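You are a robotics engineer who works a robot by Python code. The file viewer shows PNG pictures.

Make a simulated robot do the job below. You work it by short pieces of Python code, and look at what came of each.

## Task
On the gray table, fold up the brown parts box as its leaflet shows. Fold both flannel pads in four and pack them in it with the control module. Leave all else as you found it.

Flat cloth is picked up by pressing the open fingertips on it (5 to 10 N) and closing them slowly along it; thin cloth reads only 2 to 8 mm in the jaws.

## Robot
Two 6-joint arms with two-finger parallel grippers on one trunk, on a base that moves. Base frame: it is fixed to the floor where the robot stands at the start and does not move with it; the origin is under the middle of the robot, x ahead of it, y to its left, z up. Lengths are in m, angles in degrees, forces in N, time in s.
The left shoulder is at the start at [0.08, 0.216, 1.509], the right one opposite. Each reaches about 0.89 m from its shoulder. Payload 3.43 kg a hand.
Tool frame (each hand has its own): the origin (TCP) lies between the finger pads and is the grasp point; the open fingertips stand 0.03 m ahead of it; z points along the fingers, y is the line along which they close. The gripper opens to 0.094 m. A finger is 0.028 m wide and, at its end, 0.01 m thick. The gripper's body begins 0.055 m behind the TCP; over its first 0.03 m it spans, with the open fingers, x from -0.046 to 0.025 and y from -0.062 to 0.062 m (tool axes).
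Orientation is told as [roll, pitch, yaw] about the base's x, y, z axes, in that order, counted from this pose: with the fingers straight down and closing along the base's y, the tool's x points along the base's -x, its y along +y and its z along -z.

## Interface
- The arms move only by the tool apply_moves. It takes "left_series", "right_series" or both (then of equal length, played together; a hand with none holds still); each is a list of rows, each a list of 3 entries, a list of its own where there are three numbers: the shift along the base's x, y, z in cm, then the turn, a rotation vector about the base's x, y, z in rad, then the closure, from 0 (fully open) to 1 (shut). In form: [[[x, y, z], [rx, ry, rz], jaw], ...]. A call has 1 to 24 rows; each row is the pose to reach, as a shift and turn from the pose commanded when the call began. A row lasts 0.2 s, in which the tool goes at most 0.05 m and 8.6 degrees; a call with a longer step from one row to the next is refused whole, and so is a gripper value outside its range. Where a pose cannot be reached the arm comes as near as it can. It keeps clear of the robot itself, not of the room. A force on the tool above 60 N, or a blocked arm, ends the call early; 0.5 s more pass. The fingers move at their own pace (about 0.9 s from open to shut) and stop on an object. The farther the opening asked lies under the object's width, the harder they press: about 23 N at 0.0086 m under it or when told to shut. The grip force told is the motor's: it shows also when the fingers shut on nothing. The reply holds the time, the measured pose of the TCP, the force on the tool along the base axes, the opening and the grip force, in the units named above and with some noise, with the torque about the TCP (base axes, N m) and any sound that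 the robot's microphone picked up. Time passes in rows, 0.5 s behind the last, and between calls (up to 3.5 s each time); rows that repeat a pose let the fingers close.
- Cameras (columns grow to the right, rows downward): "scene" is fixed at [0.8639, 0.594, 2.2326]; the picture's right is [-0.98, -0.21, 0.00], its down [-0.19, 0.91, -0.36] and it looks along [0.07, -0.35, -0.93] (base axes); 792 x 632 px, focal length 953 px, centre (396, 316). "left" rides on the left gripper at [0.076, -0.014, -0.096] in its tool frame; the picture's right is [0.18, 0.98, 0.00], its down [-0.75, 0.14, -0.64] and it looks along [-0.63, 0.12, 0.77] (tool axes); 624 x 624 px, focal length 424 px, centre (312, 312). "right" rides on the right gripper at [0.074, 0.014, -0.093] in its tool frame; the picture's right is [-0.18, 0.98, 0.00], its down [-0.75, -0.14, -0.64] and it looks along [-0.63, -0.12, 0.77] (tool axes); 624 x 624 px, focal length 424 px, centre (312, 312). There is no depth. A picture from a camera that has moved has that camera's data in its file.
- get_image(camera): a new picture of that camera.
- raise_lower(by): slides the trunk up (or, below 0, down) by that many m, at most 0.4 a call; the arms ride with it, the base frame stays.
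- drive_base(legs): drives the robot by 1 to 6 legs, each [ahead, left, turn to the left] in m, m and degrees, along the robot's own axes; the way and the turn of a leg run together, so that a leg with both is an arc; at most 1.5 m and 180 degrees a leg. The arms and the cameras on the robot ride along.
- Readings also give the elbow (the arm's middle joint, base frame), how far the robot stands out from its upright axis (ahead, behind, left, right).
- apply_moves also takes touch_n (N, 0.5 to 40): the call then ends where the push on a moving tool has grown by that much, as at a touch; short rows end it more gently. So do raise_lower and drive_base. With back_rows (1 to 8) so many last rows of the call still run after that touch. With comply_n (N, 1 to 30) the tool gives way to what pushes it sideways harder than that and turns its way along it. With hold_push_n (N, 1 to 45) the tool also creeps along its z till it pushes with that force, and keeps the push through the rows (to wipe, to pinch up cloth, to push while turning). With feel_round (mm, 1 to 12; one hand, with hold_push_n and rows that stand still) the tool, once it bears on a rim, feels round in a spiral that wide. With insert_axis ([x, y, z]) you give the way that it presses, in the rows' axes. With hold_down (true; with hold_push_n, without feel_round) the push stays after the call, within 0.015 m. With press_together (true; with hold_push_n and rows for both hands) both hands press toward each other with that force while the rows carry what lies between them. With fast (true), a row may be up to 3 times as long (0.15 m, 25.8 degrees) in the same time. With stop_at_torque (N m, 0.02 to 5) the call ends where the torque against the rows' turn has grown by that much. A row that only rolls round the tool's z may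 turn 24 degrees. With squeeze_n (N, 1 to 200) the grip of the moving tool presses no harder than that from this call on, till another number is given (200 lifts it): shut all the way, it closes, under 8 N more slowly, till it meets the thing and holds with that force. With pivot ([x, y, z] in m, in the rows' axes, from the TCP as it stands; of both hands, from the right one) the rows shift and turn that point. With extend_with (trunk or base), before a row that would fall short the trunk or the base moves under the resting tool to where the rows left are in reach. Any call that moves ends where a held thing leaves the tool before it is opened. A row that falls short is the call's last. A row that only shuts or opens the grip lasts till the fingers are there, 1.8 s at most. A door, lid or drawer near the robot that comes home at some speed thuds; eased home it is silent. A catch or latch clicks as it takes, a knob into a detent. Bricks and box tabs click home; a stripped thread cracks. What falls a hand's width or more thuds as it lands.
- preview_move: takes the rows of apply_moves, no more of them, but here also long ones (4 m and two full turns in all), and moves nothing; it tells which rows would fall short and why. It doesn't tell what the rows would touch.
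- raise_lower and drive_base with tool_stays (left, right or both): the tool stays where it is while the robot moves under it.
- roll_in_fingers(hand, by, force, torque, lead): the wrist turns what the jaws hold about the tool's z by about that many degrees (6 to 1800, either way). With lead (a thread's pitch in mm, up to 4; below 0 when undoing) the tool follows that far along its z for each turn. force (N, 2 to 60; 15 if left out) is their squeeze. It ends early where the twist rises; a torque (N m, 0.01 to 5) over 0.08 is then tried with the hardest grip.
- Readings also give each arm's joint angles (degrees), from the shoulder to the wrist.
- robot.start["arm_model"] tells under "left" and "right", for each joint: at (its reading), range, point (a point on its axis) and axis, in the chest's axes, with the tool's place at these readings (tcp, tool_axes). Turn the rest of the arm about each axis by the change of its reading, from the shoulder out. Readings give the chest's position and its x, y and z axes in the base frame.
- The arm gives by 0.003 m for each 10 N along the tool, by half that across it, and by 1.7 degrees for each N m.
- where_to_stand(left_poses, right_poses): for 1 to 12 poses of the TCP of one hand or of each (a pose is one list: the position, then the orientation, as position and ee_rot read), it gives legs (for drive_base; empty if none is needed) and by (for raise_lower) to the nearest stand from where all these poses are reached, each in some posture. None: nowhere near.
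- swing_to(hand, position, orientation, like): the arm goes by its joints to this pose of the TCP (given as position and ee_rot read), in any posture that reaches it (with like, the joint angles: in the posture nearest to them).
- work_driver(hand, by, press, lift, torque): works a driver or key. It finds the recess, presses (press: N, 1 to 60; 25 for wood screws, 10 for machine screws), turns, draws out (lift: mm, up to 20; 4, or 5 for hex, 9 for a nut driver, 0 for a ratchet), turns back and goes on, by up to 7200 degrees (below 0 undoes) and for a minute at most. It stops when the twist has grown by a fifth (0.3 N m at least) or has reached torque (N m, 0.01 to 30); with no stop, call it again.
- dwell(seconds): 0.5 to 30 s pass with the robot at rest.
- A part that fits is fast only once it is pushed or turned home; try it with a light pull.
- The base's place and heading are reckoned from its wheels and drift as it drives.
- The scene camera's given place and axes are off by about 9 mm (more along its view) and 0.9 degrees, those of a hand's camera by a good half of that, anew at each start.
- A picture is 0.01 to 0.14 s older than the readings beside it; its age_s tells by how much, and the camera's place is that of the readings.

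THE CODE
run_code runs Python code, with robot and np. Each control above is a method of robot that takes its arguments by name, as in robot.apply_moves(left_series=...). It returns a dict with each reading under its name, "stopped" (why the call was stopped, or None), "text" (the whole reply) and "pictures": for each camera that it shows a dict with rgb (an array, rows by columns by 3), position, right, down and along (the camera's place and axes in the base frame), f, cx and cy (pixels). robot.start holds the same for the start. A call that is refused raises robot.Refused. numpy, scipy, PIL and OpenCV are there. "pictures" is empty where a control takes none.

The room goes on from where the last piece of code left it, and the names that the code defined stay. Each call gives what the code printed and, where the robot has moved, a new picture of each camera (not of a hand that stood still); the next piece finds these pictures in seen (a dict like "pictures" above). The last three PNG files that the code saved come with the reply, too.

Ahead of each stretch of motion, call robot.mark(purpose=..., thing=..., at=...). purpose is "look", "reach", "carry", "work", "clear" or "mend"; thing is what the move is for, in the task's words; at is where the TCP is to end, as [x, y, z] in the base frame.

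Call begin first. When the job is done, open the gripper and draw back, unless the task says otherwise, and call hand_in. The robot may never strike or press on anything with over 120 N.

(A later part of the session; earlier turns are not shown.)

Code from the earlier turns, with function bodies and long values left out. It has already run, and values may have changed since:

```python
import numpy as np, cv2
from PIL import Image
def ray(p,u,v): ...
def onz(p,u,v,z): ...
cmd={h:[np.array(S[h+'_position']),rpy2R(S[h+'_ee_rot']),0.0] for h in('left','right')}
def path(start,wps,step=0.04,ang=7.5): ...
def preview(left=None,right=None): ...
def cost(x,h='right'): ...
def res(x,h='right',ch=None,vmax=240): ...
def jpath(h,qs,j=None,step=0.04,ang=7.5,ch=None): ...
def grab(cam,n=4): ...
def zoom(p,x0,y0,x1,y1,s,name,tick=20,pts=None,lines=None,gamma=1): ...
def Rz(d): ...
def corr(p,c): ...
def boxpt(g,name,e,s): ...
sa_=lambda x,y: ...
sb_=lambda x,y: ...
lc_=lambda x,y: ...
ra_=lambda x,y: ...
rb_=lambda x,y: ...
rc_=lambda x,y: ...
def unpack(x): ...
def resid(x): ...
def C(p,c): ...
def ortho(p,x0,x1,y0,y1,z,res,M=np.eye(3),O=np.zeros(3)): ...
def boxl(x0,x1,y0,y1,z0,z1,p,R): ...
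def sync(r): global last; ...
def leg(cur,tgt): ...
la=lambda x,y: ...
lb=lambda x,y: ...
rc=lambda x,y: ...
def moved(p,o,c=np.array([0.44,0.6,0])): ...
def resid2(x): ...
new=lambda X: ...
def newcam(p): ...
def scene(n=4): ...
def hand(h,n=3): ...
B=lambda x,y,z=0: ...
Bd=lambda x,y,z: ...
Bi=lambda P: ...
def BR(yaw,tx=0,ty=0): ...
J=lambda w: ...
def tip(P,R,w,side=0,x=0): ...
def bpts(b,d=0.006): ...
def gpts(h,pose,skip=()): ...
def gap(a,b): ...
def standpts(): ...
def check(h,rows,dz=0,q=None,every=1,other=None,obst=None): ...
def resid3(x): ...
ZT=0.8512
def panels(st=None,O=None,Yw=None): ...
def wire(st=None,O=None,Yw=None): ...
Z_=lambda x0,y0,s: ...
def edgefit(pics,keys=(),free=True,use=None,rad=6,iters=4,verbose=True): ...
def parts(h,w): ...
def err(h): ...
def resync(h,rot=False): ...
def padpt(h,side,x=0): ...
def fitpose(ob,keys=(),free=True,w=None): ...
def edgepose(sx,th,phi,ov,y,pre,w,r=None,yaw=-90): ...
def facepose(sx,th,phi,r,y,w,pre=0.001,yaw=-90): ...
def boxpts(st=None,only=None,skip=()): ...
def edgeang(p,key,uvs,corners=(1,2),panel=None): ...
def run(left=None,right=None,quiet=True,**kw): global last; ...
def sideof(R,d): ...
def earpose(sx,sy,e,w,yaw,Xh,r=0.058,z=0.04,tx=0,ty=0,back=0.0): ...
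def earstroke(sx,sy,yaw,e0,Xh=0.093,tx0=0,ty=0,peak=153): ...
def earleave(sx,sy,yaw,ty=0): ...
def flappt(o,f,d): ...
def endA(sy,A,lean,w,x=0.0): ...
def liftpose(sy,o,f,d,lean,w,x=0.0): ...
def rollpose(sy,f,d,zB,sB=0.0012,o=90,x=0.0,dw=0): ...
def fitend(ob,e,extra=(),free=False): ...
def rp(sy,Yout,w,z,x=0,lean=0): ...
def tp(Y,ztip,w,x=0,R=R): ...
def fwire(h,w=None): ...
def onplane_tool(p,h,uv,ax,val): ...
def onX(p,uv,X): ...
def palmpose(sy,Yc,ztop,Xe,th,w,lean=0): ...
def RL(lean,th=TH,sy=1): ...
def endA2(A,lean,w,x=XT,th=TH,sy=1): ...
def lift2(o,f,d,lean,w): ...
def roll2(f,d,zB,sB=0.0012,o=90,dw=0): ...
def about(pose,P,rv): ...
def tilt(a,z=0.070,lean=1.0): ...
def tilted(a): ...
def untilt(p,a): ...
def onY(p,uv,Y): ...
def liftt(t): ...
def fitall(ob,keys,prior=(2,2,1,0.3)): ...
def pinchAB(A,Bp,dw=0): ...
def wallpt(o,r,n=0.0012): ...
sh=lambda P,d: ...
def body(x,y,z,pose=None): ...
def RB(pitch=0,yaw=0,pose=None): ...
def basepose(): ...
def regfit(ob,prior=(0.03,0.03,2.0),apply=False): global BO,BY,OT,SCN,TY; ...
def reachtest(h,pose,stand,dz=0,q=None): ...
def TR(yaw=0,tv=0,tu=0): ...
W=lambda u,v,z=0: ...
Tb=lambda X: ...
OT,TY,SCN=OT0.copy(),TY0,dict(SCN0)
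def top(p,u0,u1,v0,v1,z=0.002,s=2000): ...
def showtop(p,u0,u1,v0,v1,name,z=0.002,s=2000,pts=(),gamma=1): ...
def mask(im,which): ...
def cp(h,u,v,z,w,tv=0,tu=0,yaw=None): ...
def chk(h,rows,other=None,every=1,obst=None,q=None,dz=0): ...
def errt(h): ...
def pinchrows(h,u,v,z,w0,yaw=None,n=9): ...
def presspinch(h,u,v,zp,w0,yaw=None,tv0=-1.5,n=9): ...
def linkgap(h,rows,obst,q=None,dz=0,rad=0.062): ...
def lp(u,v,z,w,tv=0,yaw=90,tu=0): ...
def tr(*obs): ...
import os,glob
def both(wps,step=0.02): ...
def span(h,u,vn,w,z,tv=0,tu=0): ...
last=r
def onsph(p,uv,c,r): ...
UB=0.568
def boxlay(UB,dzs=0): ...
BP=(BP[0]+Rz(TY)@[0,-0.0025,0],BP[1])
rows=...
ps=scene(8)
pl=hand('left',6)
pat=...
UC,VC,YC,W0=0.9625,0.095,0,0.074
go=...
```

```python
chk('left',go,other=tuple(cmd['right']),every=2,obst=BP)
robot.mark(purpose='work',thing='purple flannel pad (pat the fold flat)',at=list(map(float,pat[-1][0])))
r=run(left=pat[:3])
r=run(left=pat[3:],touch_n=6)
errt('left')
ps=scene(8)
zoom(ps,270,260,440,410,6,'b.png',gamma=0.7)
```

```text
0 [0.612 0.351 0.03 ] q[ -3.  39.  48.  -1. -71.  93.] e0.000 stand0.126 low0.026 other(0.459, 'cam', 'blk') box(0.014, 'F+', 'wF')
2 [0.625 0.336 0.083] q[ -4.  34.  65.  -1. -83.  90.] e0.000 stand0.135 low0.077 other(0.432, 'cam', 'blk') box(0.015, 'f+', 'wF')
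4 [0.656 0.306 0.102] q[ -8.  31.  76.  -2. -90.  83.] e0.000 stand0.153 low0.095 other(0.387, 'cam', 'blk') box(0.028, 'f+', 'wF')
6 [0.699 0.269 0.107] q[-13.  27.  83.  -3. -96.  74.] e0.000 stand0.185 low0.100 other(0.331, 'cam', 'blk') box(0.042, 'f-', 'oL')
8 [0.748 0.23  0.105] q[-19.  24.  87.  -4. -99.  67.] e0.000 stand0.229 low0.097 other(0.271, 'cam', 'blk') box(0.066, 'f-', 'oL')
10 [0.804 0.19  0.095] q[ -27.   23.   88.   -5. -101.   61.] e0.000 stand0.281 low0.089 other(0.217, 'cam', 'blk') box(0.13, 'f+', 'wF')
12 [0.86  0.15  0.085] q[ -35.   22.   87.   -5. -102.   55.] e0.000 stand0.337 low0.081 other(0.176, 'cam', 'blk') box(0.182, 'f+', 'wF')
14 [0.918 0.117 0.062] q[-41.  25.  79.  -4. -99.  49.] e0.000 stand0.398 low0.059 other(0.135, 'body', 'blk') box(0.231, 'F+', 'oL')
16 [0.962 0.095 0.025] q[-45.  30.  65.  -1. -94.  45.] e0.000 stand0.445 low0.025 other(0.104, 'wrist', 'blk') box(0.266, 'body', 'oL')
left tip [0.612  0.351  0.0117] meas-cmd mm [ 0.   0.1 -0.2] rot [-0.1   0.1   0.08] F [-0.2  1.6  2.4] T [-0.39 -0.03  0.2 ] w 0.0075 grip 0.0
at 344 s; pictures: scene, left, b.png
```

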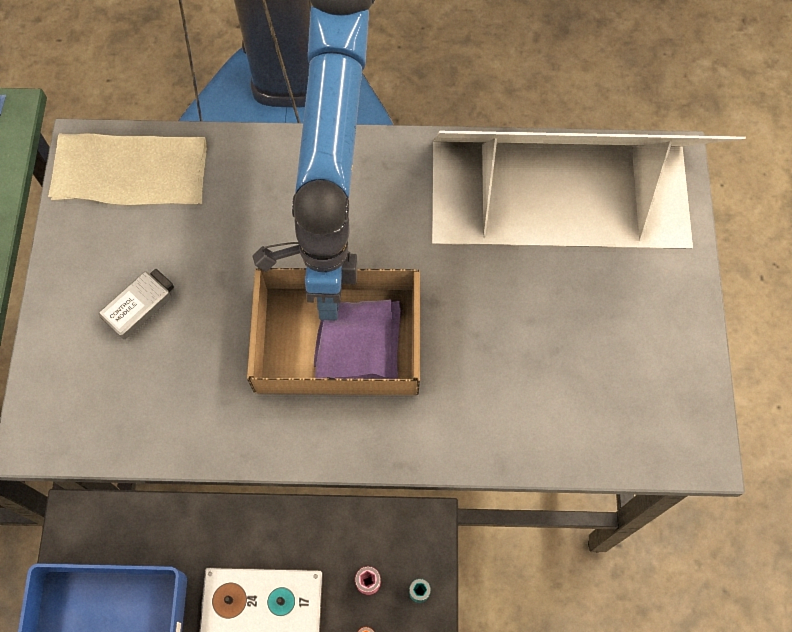

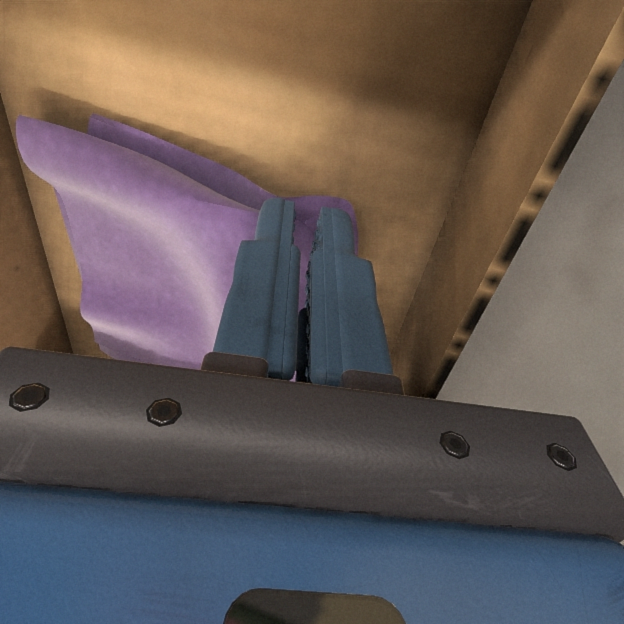

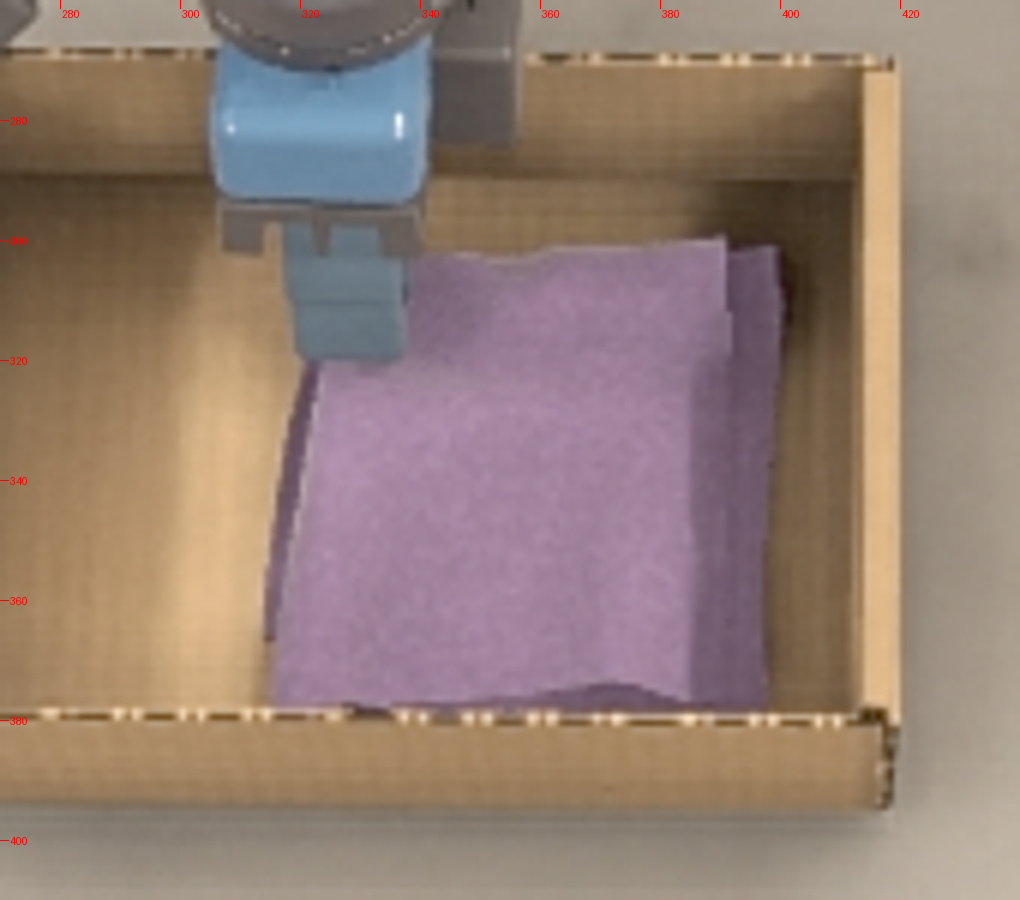

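```python
go=path(cmd['left'],[lp(0.612,0.351,0.03,0.008,tv=-16),lp(0.614,0.349,0.068,0.012,tv=-17),lp(0.632,0.332,0.104,0.02,tv=-17,yaw=83),lp(0.72,0.25,0.112,0.04,tv=-14,yaw=55),lp(0.86,0.15,0.085,0.062,tv=-9,yaw=22),lp(UC-0.015,VC+0.006,0.05,W0,tv=-4,yaw=YC+2),lp(UC,VC,0.025,W0,tv=-1.5,yaw=YC)],step=0.042,ang=8.2)
go+=[lp(UC,VC,z,W0,yaw=YC) for z in (0.011,0.004,0.0,-0.0012,-0.0015)]
print(len(go));preview(left=go)
robot.mark(purpose='reach',thing='cream flannel pad (second fold)',at=list(map(float,go[-1][0])))
r=run(left=go)
errt('left')
ps=scene(8);showtop(ps,0.80,1.13,0.0,0.2,'a.png',z=0.003,s=2500)
showtop(ps,0.46,0.76,0.28,0.52,'b.png',z=0.012,s=3000,gamma=0.7)
```

```text
22
every row is in reach
left tip [0.9625 0.0948 0.0011] meas-cmd mm [-0.1 -0.2  2.6] rot [-0.   -0.2  -0.32] F [ 0.2 -0.3  7.1] T [-0.04  0.2   0.16] w 0.0743 grip 0.1
at 349 s; pictures: scene, left, a.png, b.png
```

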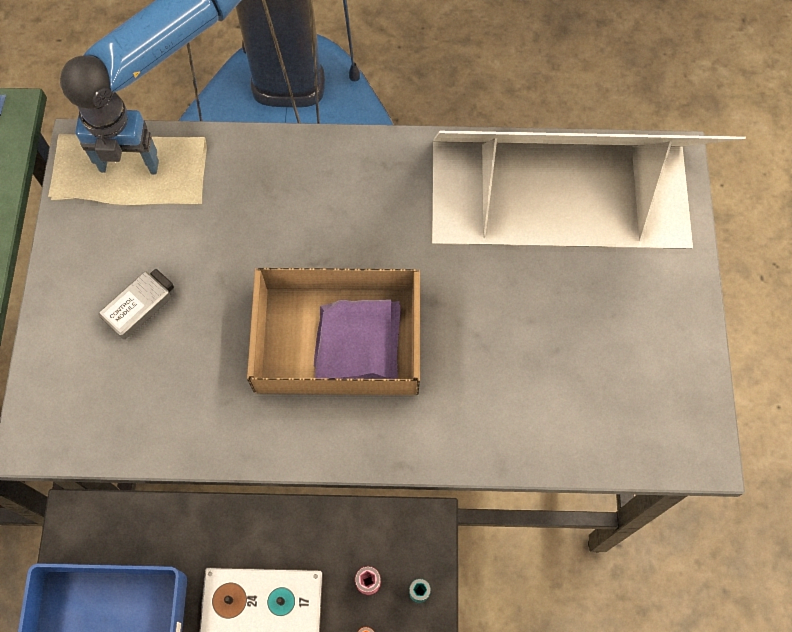

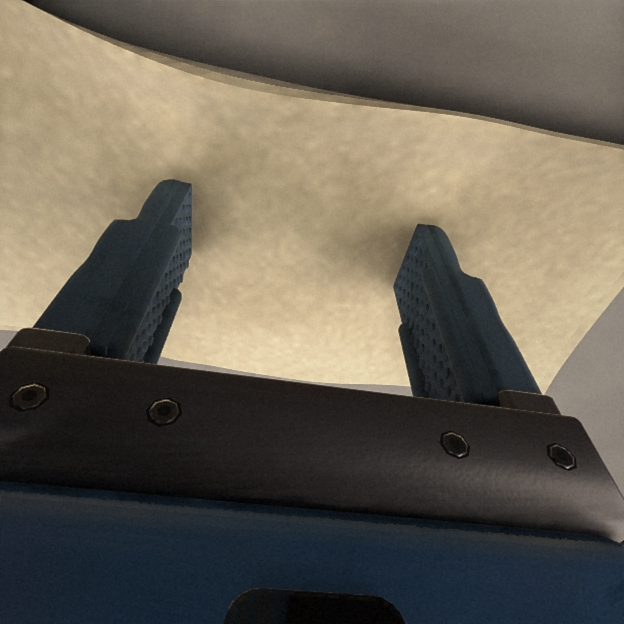

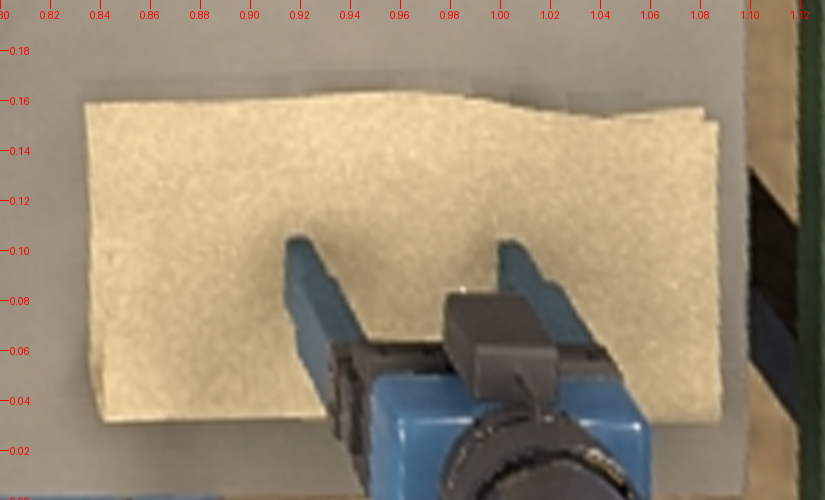

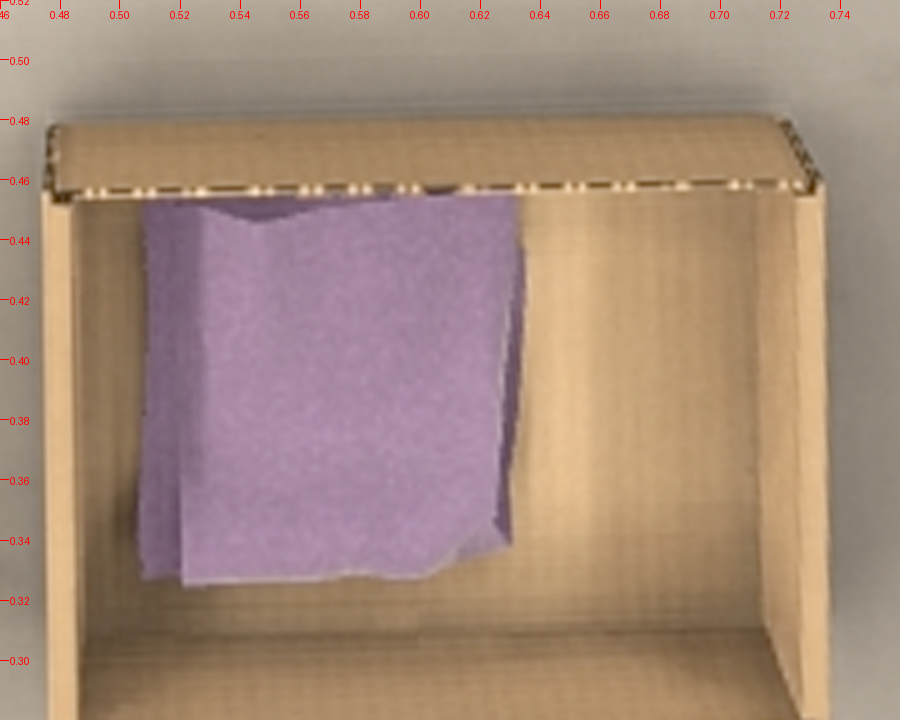

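```python
rows=[lp(UC,VC,-0.0017,w,yaw=YC) for w in np.linspace(W0,0.024,11)[1:]]
rows+=[lp(UC,VC,z,w,yaw=YC) for w,z in((0.019,-0.0016),(0.014,-0.0014),(0.009,-0.001),(0.004,-0.0005),(0,0.0),(0,0.0008),(0,0.0016),(0,0.0026),(0,0.005),(0,0.008),(0,0.012),(0,0.016),(0,0.020))]
robot.mark(purpose='work',thing='cream flannel pad (pinch both layers, second fold)',at=list(map(float,rows[-1][0])))
r=run(left=rows)
errt('left')
ps=scene(12);zoom(ps,45,120,215,220,6,'a.png',gamma=1.3)
```

```text
left tip [0.962 0.095 0.02 ] meas-cmd mm [-0.5 -0.   0. ] rot [ 0.    0.   -0.22] F [-0.8  1.4  0.2] T [-0.18 -0.17  0.03] w 0.0064 grip 7.8
at 361 s; pictures: scene, left, a.png
```

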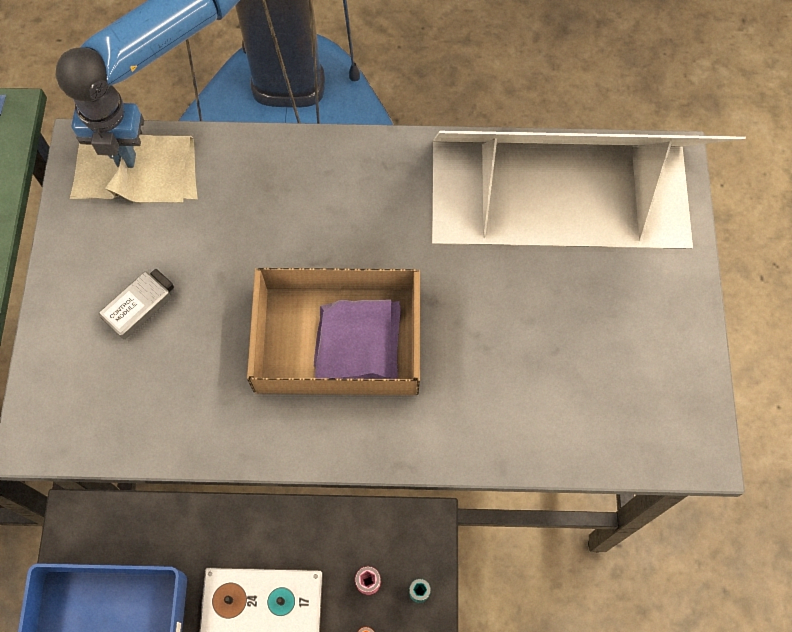

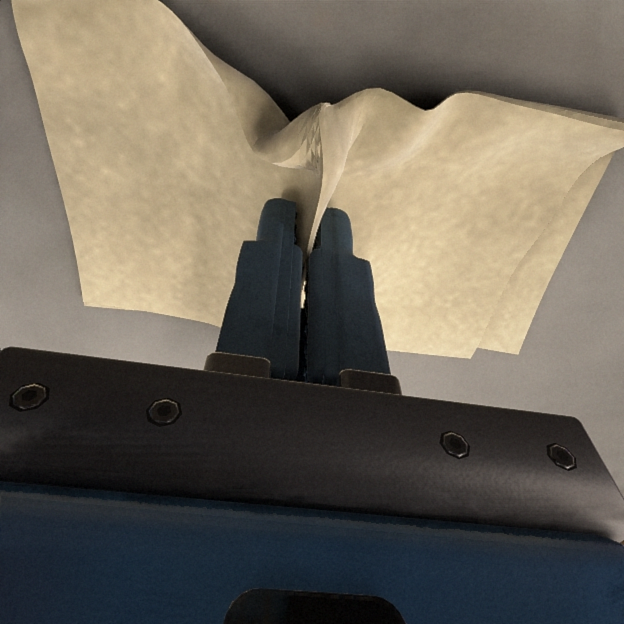

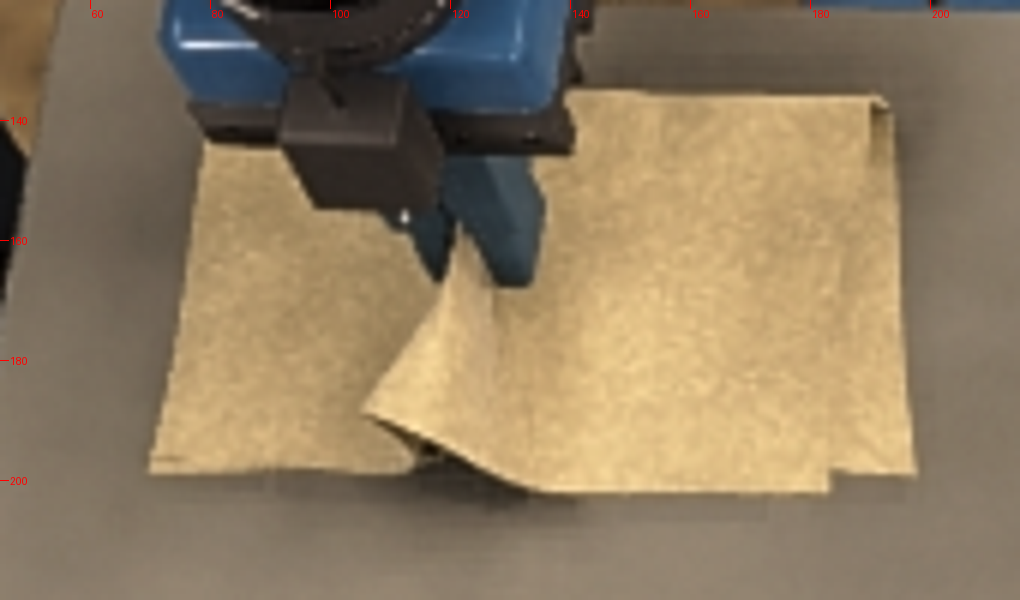

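```python
ps=scene(16);zoom(ps,90,150,160,215,13,'a.png',gamma=0.75)
pl=hand('left',6);zoom(pl,180,50,480,330,3.2,'b.png',gamma=0.6)
pr=hand('right',6);Image.fromarray(pr['rgb'].astype(np.uint8)).save('c.png')
print(last['t'],last['left_width'],last['left_gripper_force'])
```

```text
361.4 0.0064 7.8
at 361 s; pictures: a.png, b.png, c.png
```

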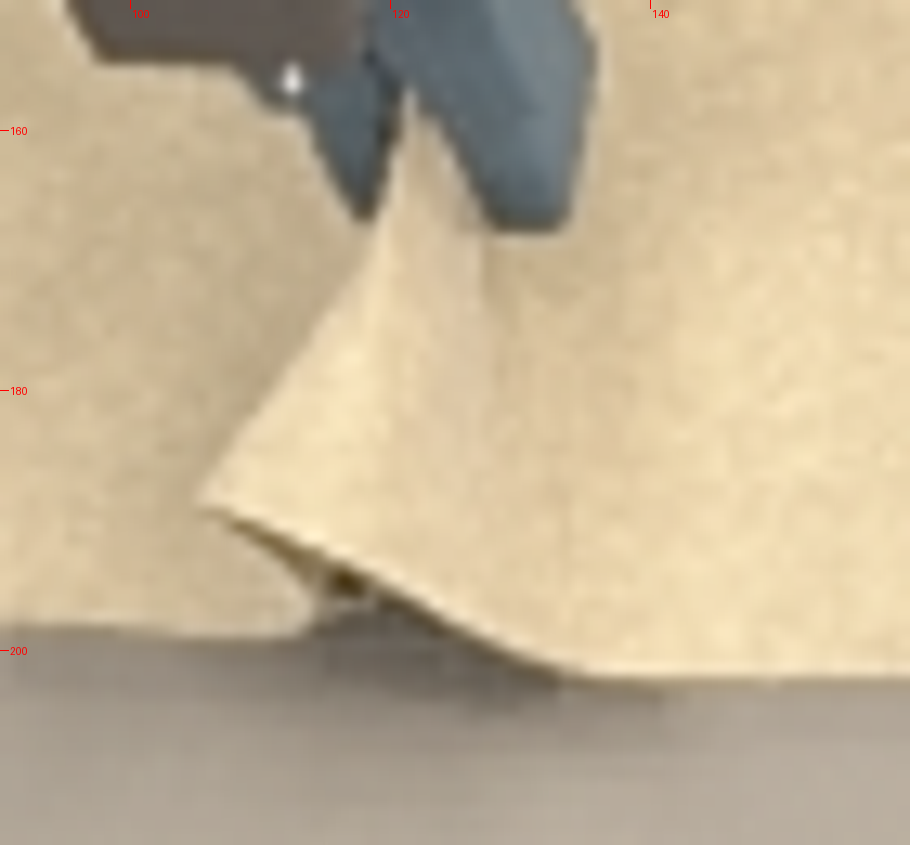

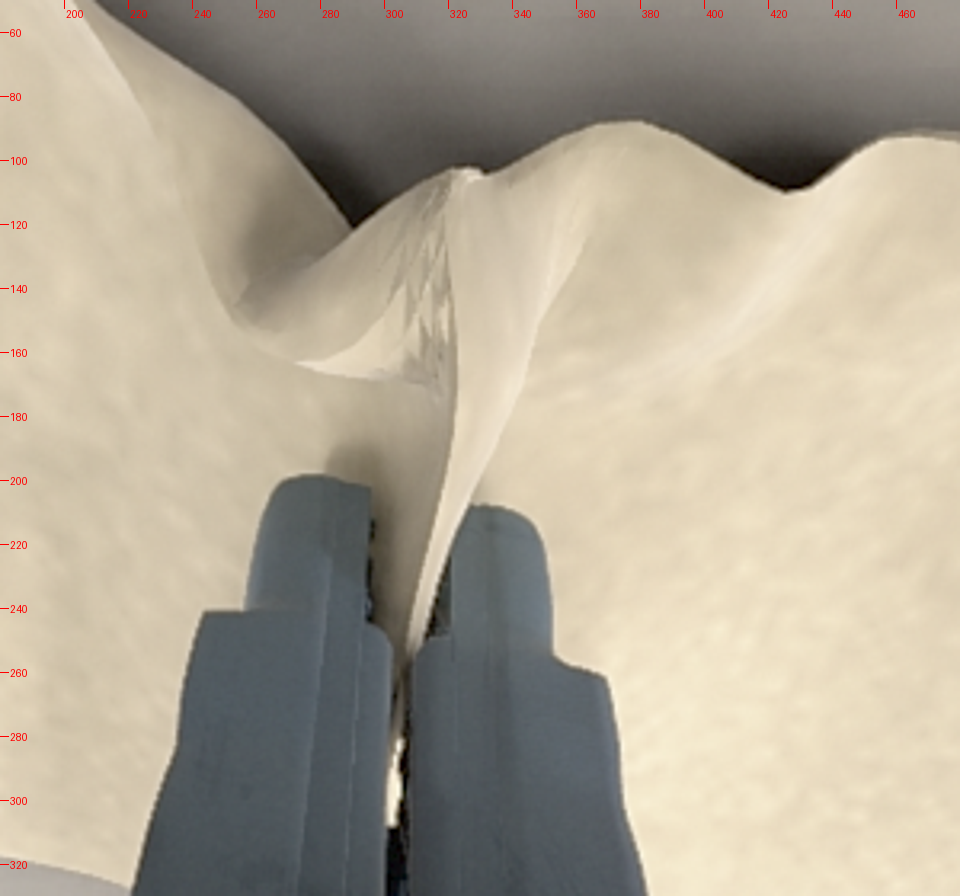

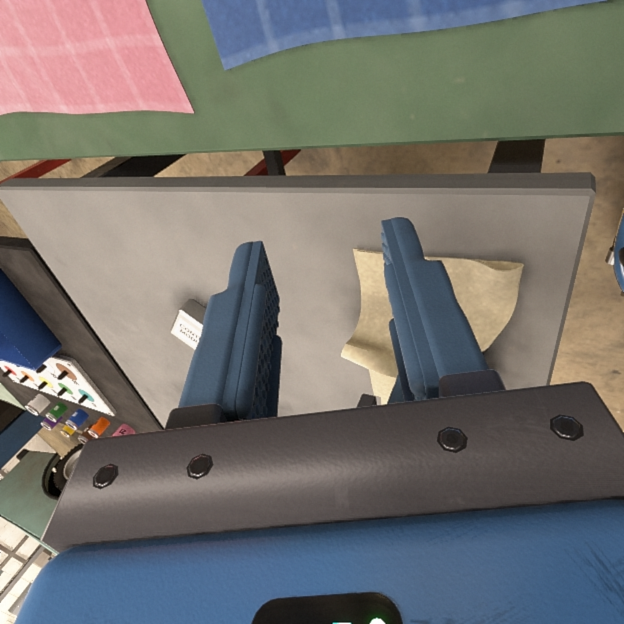

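```python
ps_a=ps
rows=[lp(UC,VC,z,0,yaw=YC) for z in (0.025,0.031,0.038,0.046)]
r=run(left=rows)
errt('left')
ps=scene(12)
zoom(ps_a,55,125,205,215,6,'a.png',gamma=1.0);zoom(ps,55,125,205,215,6,'b.png',gamma=1.0)
Image.fromarray(np.vstack([np.array(Image.open('a.png')),np.array(Image.open('b.png'))])).save('c.png');os.remove('a.png');os.remove('b.png')
```

```text
left tip [0.9621 0.0946 0.0456] meas-cmd mm [-0.4 -0.4 -0.4] rot [ 0.    0.   -0.22] F [-0.6 -0.3  0.4] T [-0.06  0.01  0.01] w 0.0064 grip 9.3
at 363 s; pictures: scene, left, c.png
```

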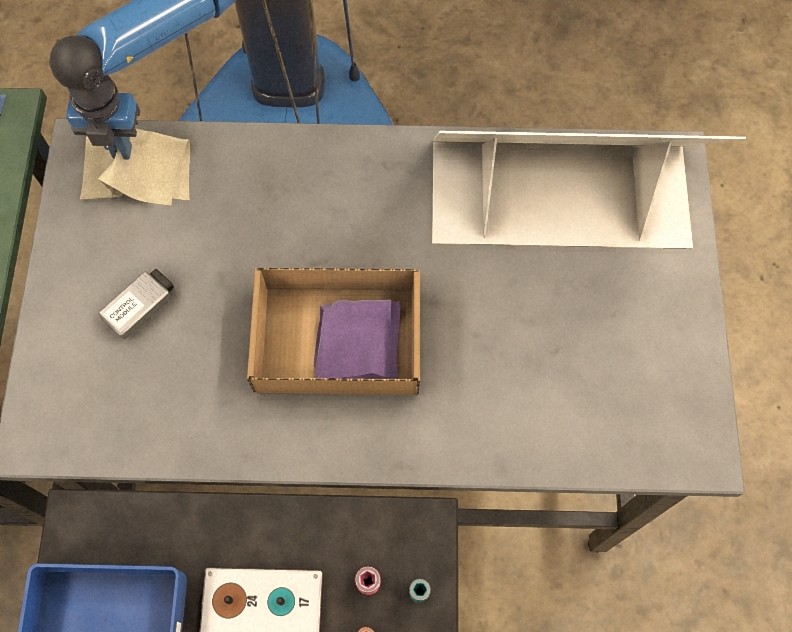

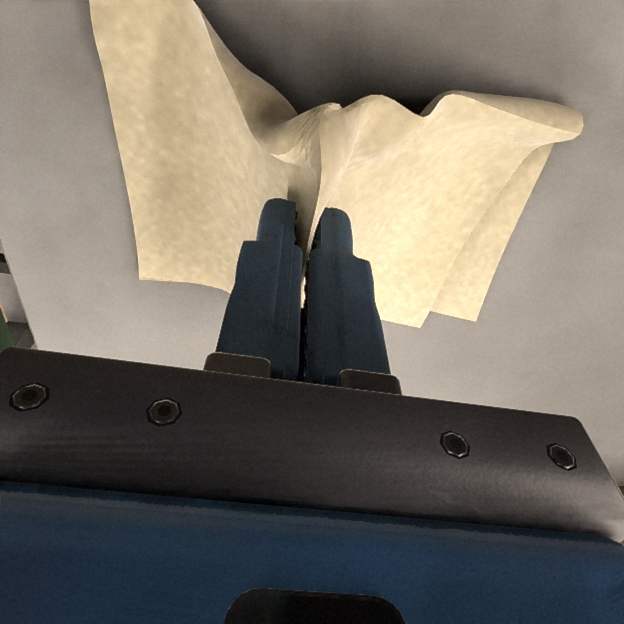

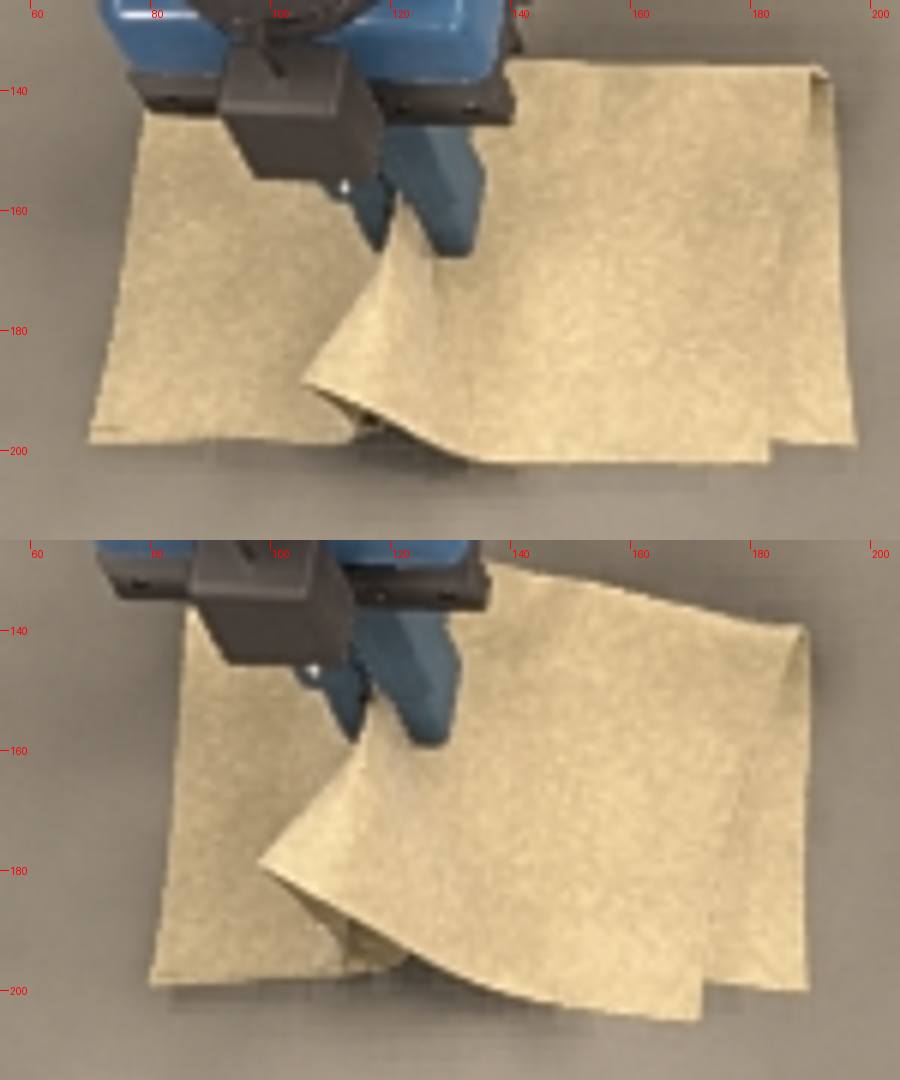

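```python
ps=scene(24);zoom(ps,85,165,155,215,14,'a.png',gamma=0.55)
pr=hand('right',8);zoom(pr,300,230,540,420,4.2,'b.png',gamma=0.7)
```

```text
at 363 s; pictures: a.png, b.png
```

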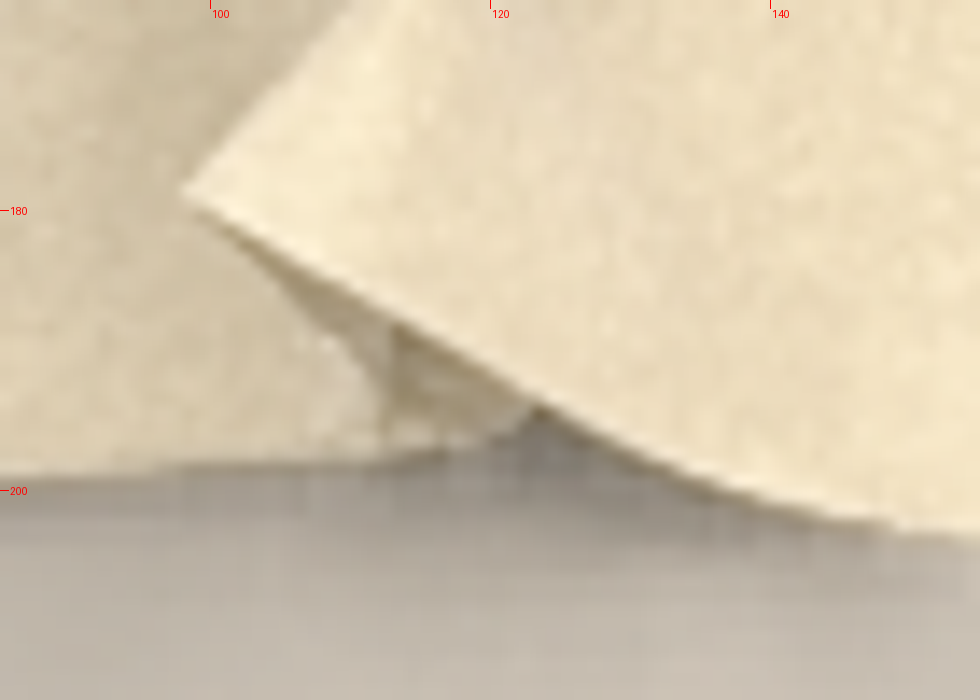

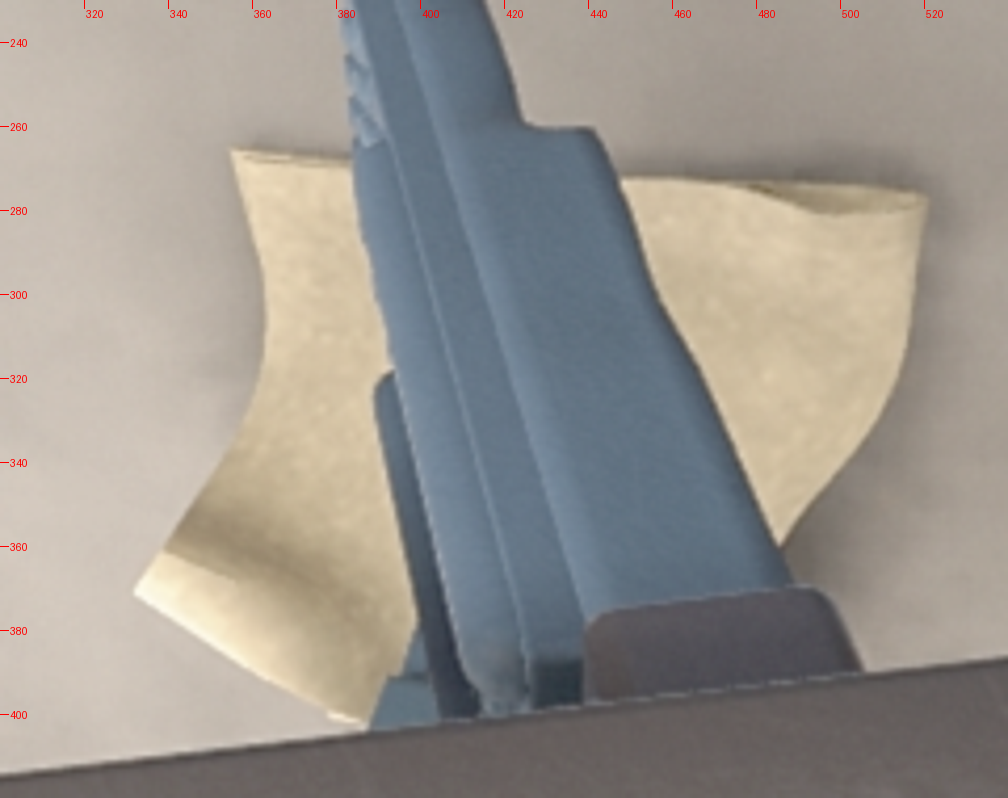

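```python
rows=[lp(UC,VC+dv,z,0,yaw=YC,tv=tv) for z,tv,dv in ((0.053,-3,0.001),(0.060,-6,0.002),(0.066,-9,0.003),(0.072,-12,0.004))]
r=run(left=rows)
errt('left')
ps=scene(16);zoom(ps,65,120,195,215,8,'a.png',gamma=0.7)
```

```text
left tip [0.9622 0.0985 0.0722] meas-cmd mm [-0.3 -0.5  0.3] rot [-0.1   0.   -0.22] F [-0.9  1.  -0.4] T [ 0.11 -0.12 -0.13] w 0.0064 grip 8.6
at 364 s; pictures: scene, left, a.png
```

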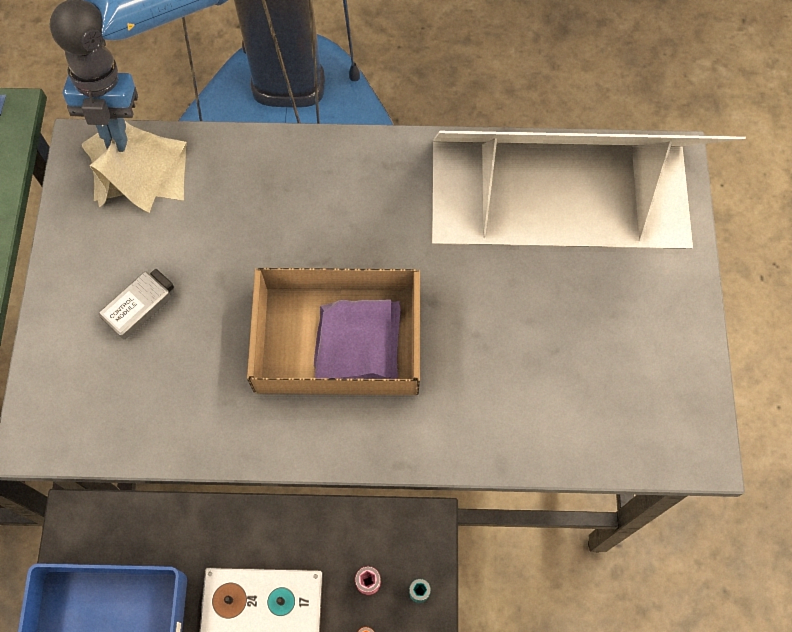

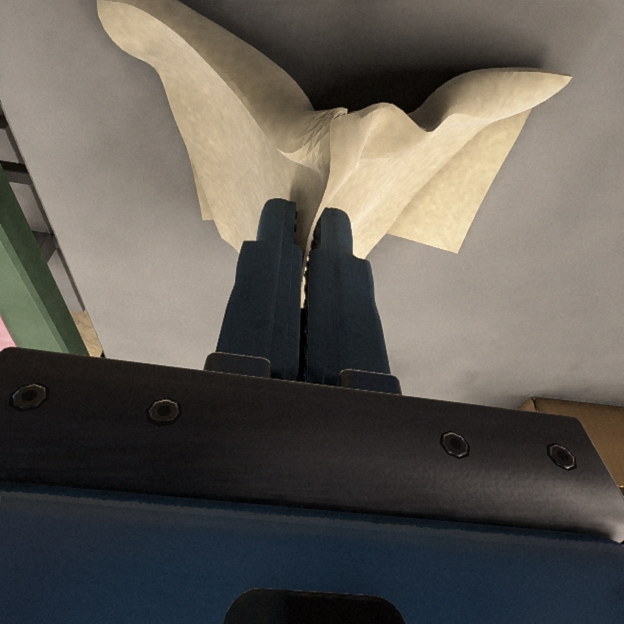

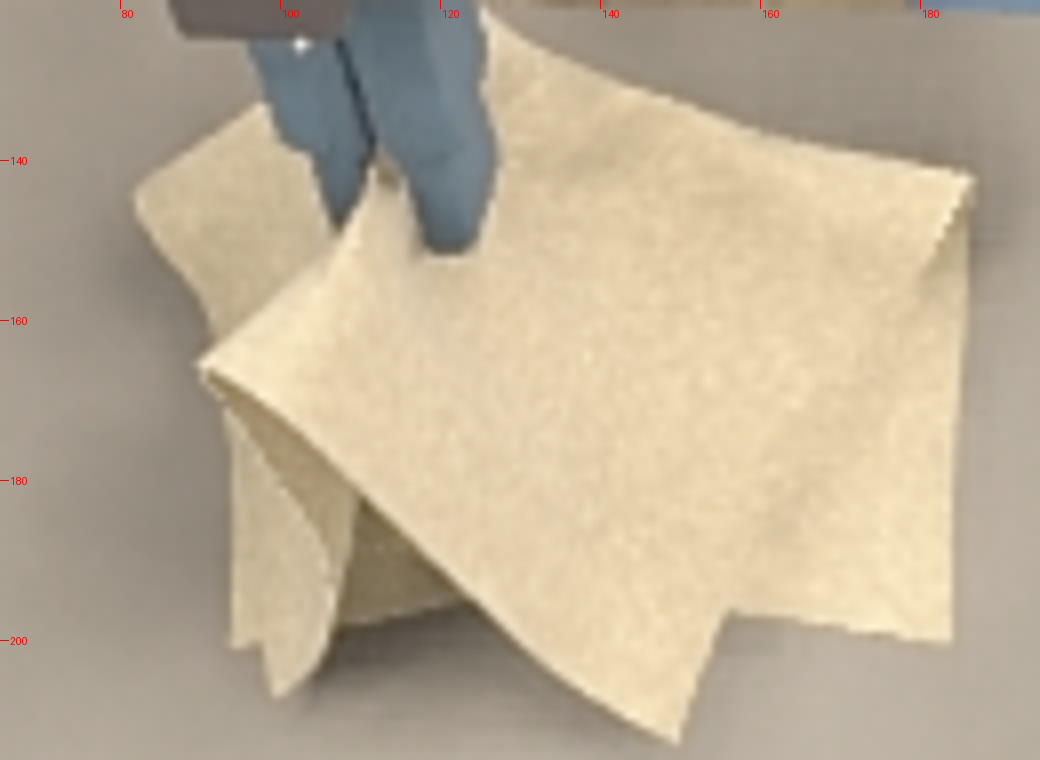

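```python
pl=hand('left',6);pr=hand('right',6)
for nm,uv in (('low far +u',(94,201)),('up far +u',(100,207)),('low far -u',(184,200)),('up far -u',(150,213)),('fold +u',(82,145)),('fold -u',(186,142)),('up -u edge mid',(166,172)),('+u edge mid',(93,172))):
    print(nm,Tb(onz(ps,*uv,ZT+0.003)).round(3))
print('fold -u',tr((pl,(571,76)),(ps,(186.5,142))),'fold +u',tr((pl,(97,2)),(ps,(82,145))))
print('apex',tr((pr,(0,0)),(ps,(90,166))))
# bench edge: intersect the two viewing planes
def plane(p,a,b):
    o,d1=ray(p,*a);_,d2=ray(p,*b);n=np.cross(d1,d2);return n/np.linalg.norm(n),o
n1,o1=plane(pr,(0,160),(624,133));n2,o2=plane(ps,(42,98),(0,268))
e=Rz(TY)@[0,1,0]
for v in (0.05,0.2):
    X=np.linalg.solve(np.array([n1,n2,e]),[n1@o1,n2@o2,e@W(0,v,0)]);print('bench edge',Tb(X).round(3))
zoom(pr,300,200,560,420,4,'b.png',gamma=0.7);zoom(ps,0,70,120,300,4,'a.png')
print({k:np.round(b,3).tolist() for k,b in parts('right',0.01).items()})
```

```text
low far +u [1.011 0.157 0.003]
up far +u [0.999 0.168 0.003]
low far -u [0.864 0.152 0.003]
up far -u [0.917 0.177 0.003]
fold +u [1.046 0.052 0.003]
fold -u [0.872 0.042 0.003]
up -u edge mid [0.899 0.1   0.003]
+u edge mid [1.02  0.103 0.003]
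fold -u (array([0.871, 0.05 , 0.012]), array([0.0028, 0.0028]), 0.12) fold +u (array([1.042, 0.059, 0.015]), array([0.0014, 0.0014]), 0.106)
apex (array([1.117, 0.163, 0.128]), array([0.1314, 0.1314]), 0.177)
bench edge [ 1.134  0.05  -0.002]
bench edge [1.137 0.2   0.008]
{'f+': [-0.014, 0.014, 0.005, 0.015, 0.005, 0.03], 'f-': [-0.014, 0.014, -0.015, -0.005, 0.005, 0.03], 'F+': [-0.015, 0.015, 0.005, 0.021, -0.055, 0.005], 'F-': [-0.015, 0.015, -0.021, -0.005, -0.055, 0.005], 'body': [-0.025, 0.025, -0.052, 0.052, -0.12, -0.055], 'blk': [-0.046, -0.025, -0.017, 0.017, -0.105, -0.062], 'cam': [0.064, 0.1, -0.001, 0.033, -0.125, -0.085], 'wrist': [-0.038, 0.038, -0.038, 0.038, -0.245, -0.12], 'stalk': [0.025, 0.075, -0.002, 0.018, -0.135, -0.105]}
at 364 s; pictures: b.png, a.png
```

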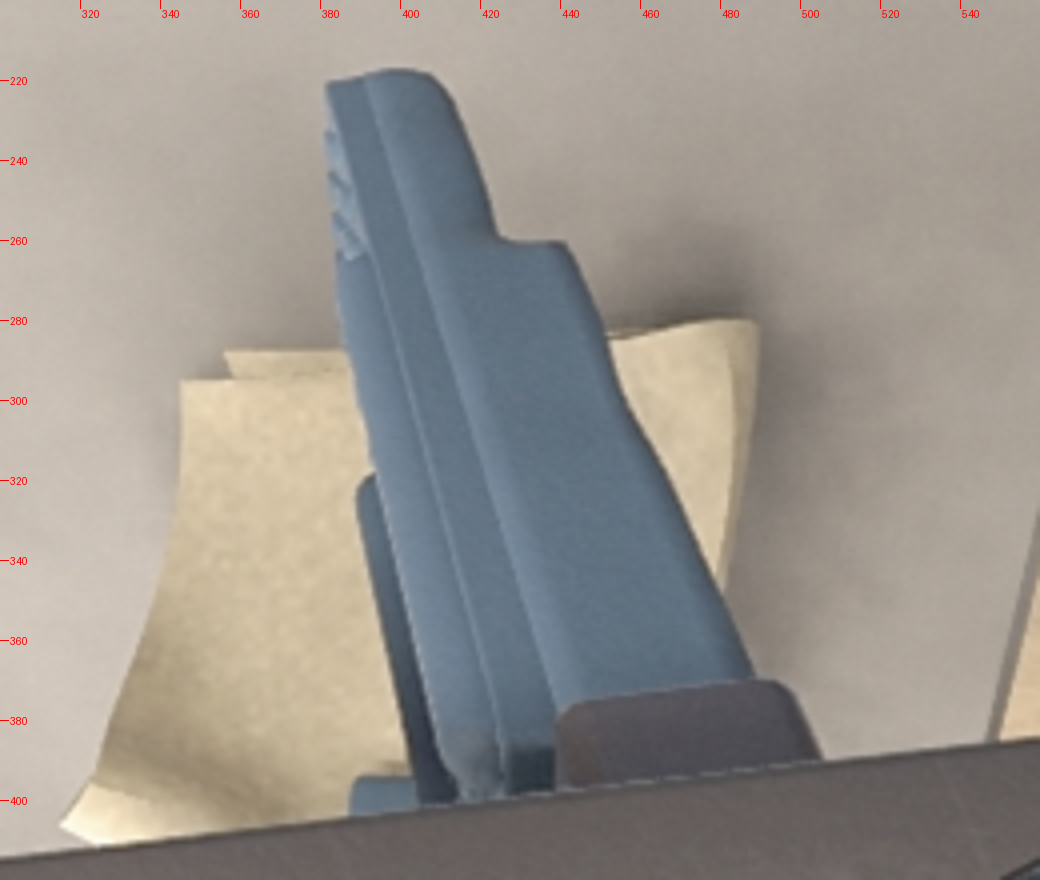

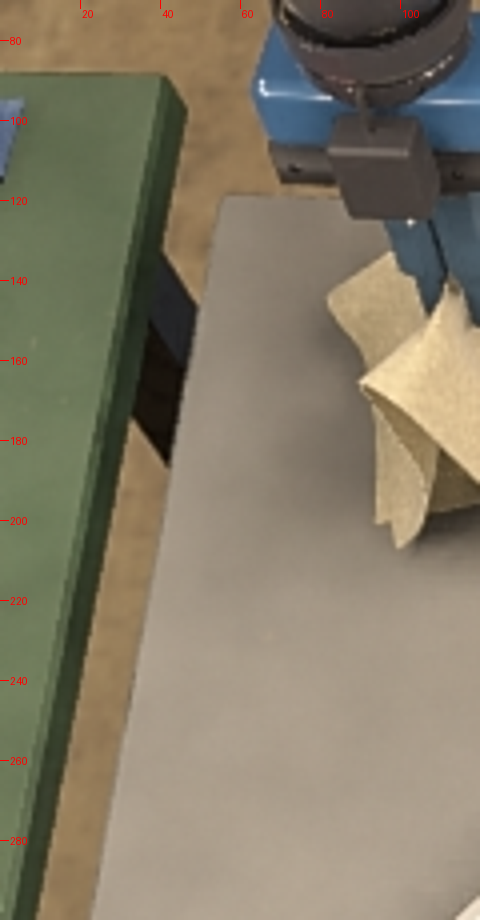

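```python
def RP(u,v,z,w=0.012,tu=25,tv=0): return lp(u,v,z,w,tv=tv,yaw=90,tu=tu)
def LP(u,v,z,w=0,tu=0,tv=0): return lp(u,v,z,w,tv=tv,yaw=0,tu=tu)
R1_=path(cmd['right'],[RP(1.09,0.112,0.10,0.025,tu=14,tv=-12),RP(1.025,0.12,0.045,tu=25,tv=-2),RP(1.0,0.121,0.018),RP(0.995,0.121,0.009),RP(0.994,0.121,0.005),RP(0.994,0.121,0.0035)],step=0.03)
L1_=path(cmd['left'],[LP(0.957,0.097,0.040,tu=-20,tv=-10)+(6,)])
n=len(R1_);L1_=L1_+[L1_[-1]]*(n-len(L1_))
chk('left',L1_,every=3);chk('right',R1_,other=L1_)
S_=np.linspace(0,1,9)[1:]
R2_=[RP(0.994+0.079*s,0.121-0.004*s,0.0035) for s in S_]
L2_=[LP(0.957+0.038*s,0.097-0.002*s,0.040-0.028*s,tu=-20+6*s,tv=-10+6*s) for s in S_]
chk('left',L2_,every=4);chk('right',R2_,other=L2_,every=2)
preview(left=L1_+L2_,right=R1_+R2_)
```

```text
0 [0.962 0.099 0.066] q[-47.  24.  81.  -6. -94.  46.] e0.000 stand0.439 low0.063
3 [0.959 0.098 0.05 ] q[-43.  18.  85.   2. -87.  43.] e0.000 stand0.406 low0.045
6 [0.957 0.097 0.04 ] q[-40.  15.  86.   9. -81.  41.] e0.000 stand0.372 low0.034
9 [0.957 0.097 0.04 ] q[-40.  15.  86.   9. -81.  41.] e0.000 stand0.372 low0.034
10 [0.957 0.097 0.04 ] q[-40.  15.  86.   9. -81.  41.] e0.000 stand0.372 low0.034
0 [1.13  0.104 0.133] q[  23.    2.  122.   13. -106. -108.] e0.000 stand0.63 low0.122 other(0.086, 'blk', 'body')
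1 [1.11  0.108 0.116] q[  22.    4.  117.   15. -108. -105.] e0.000 stand0.616 low0.107 other(0.083, 'blk', 'body')
2 [1.09  0.112 0.1  ] q[  21.    6.  112.   18. -110. -103.] e0.000 stand0.604 low0.092 other(0.078, 'blk', 'body')
3 [1.068 0.115 0.081] q[  19.    7.  107.   21. -109. -101.] e0.000 stand0.588 low0.074 other(0.069, 'blk', 'body')
4 [1.047 0.117 0.063] q[  17.    8.  101.   23. -108.  -99.] e0.000 stand0.569 low0.056 other(0.058, 'blk', 'body')
5 [1.025 0.12  0.045] q[  15.    9.   95.   26. -107.  -98.] e0.000 stand0.549 low0.039 other(0.046, 'blk', 'body')
6 [1.012 0.121 0.031] q[  13.    9.   93.   25. -105.  -97.] e0.000 stand0.537 low0.025 other(0.034, 'blk', 'body')
7 [1.    0.121 0.018] q[  12.    9.   90.   25. -103.  -96.] e0.000 stand0.525 low0.012 other(0.027, 'blk', 'body')
8 [0.995 0.121 0.009] q[  11.    9.   89.   25. -102.  -96.] e0.000 stand0.521 low0.003 other(0.026, 'F+', 'f-')
9 [0.994 0.121 0.005] q[  11.    9.   88.   25. -101.  -97.] e0.000 stand0.52 low-0.001 other(0.026, 'F+', 'f-')
10 [0.994 0.121 0.003] q[  11.    9.   88.   25. -101.  -97.] e0.000 stand0.52 low-0.002 other(0.027, 'F+', 'f-')
0 [0.962 0.097 0.036] q[-41.  17.  85.   8. -81.  41.] e0.000 stand0.379 low0.031
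4 [0.981 0.096 0.022] q[-43.  21.  76.   8. -82.  43.] e0.000 stand0.408 low0.018
7 [0.995 0.095 0.012] q[-44.  25.  68.   7. -81.  44.] e0.000 stand0.43 low0.009
0 [1.004 0.12  0.003] q[  12.    9.   87.   25. -101.  -98.] e0.000 stand0.53 low-0.002 other(0.03, 'blk', 'body')
2 [1.024 0.12  0.003] q[  15.   10.   87.   25. -102. -101.] e0.000 stand0.549 low-0.002 other(0.033, 'blk', 'body')
4 [1.043 0.119 0.003] q[  17.   11.   86.   24. -103. -103.] e0.000 stand0.569 low-0.002 other(0.037, 'blk', 'body')
6 [1.063 0.117 0.003] q[  20.   11.   85.   24. -104. -106.] e0.000 stand0.588 low-0.002 other(0.042, 'blk', 'body')
7 [1.073 0.117 0.003] q[  21.   12.   84.   24. -104. -107.] e0.000 stand0.598 low-0.002 other(0.045, 'blk', 'body')
every row is in reach
at 364 s; pictures: scene
```

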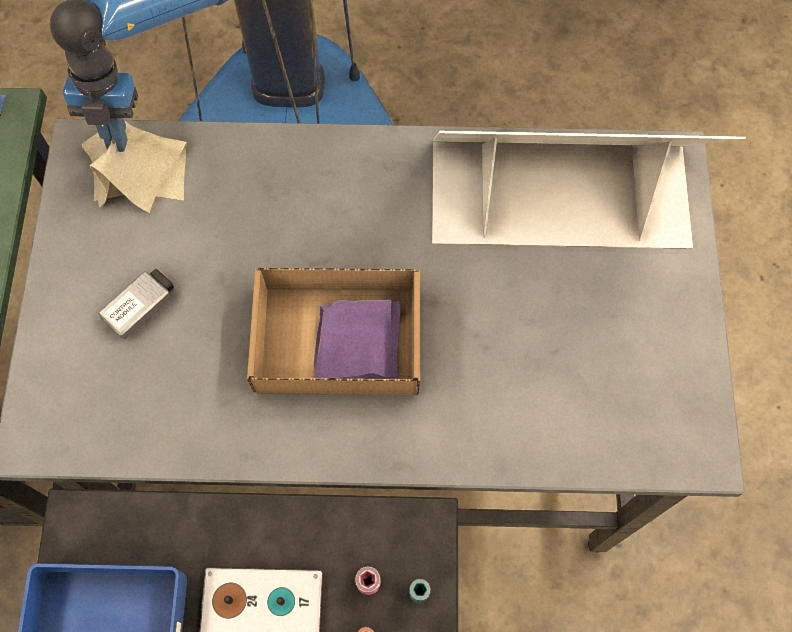

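```python
robot.mark(purpose='mend',thing='cream flannel pad (draw the strip flat again)',at=list(map(float,R1_[-1][0])))
r=run(left=L1_[:6],right=R1_[:6])
errt('left');errt('right')
ps=scene(10);zoom(ps,55,120,205,220,7,'a.png',gamma=0.8)
pr=hand('right',4)
```

```text
left tip [0.9572 0.097  0.0395] meas-cmd mm [ 0.2  0.  -0.5] rot [ 0.    0.   -0.17] F [-1.3 -0.2  2. ] T [ 0.07 -0.15  0.21] w 0.0064 grip 8.6
right tip [1.0251 0.1202 0.0452] meas-cmd mm [0.  0.2 0.2] rot [-0.03 -0.09  0.02] F [ 1.  -0.3 -0.9] T [ 0.14  0.2  -0.13] w 0.0121 grip 0.1
at 366 s; pictures: scene, right, left, a.png
```

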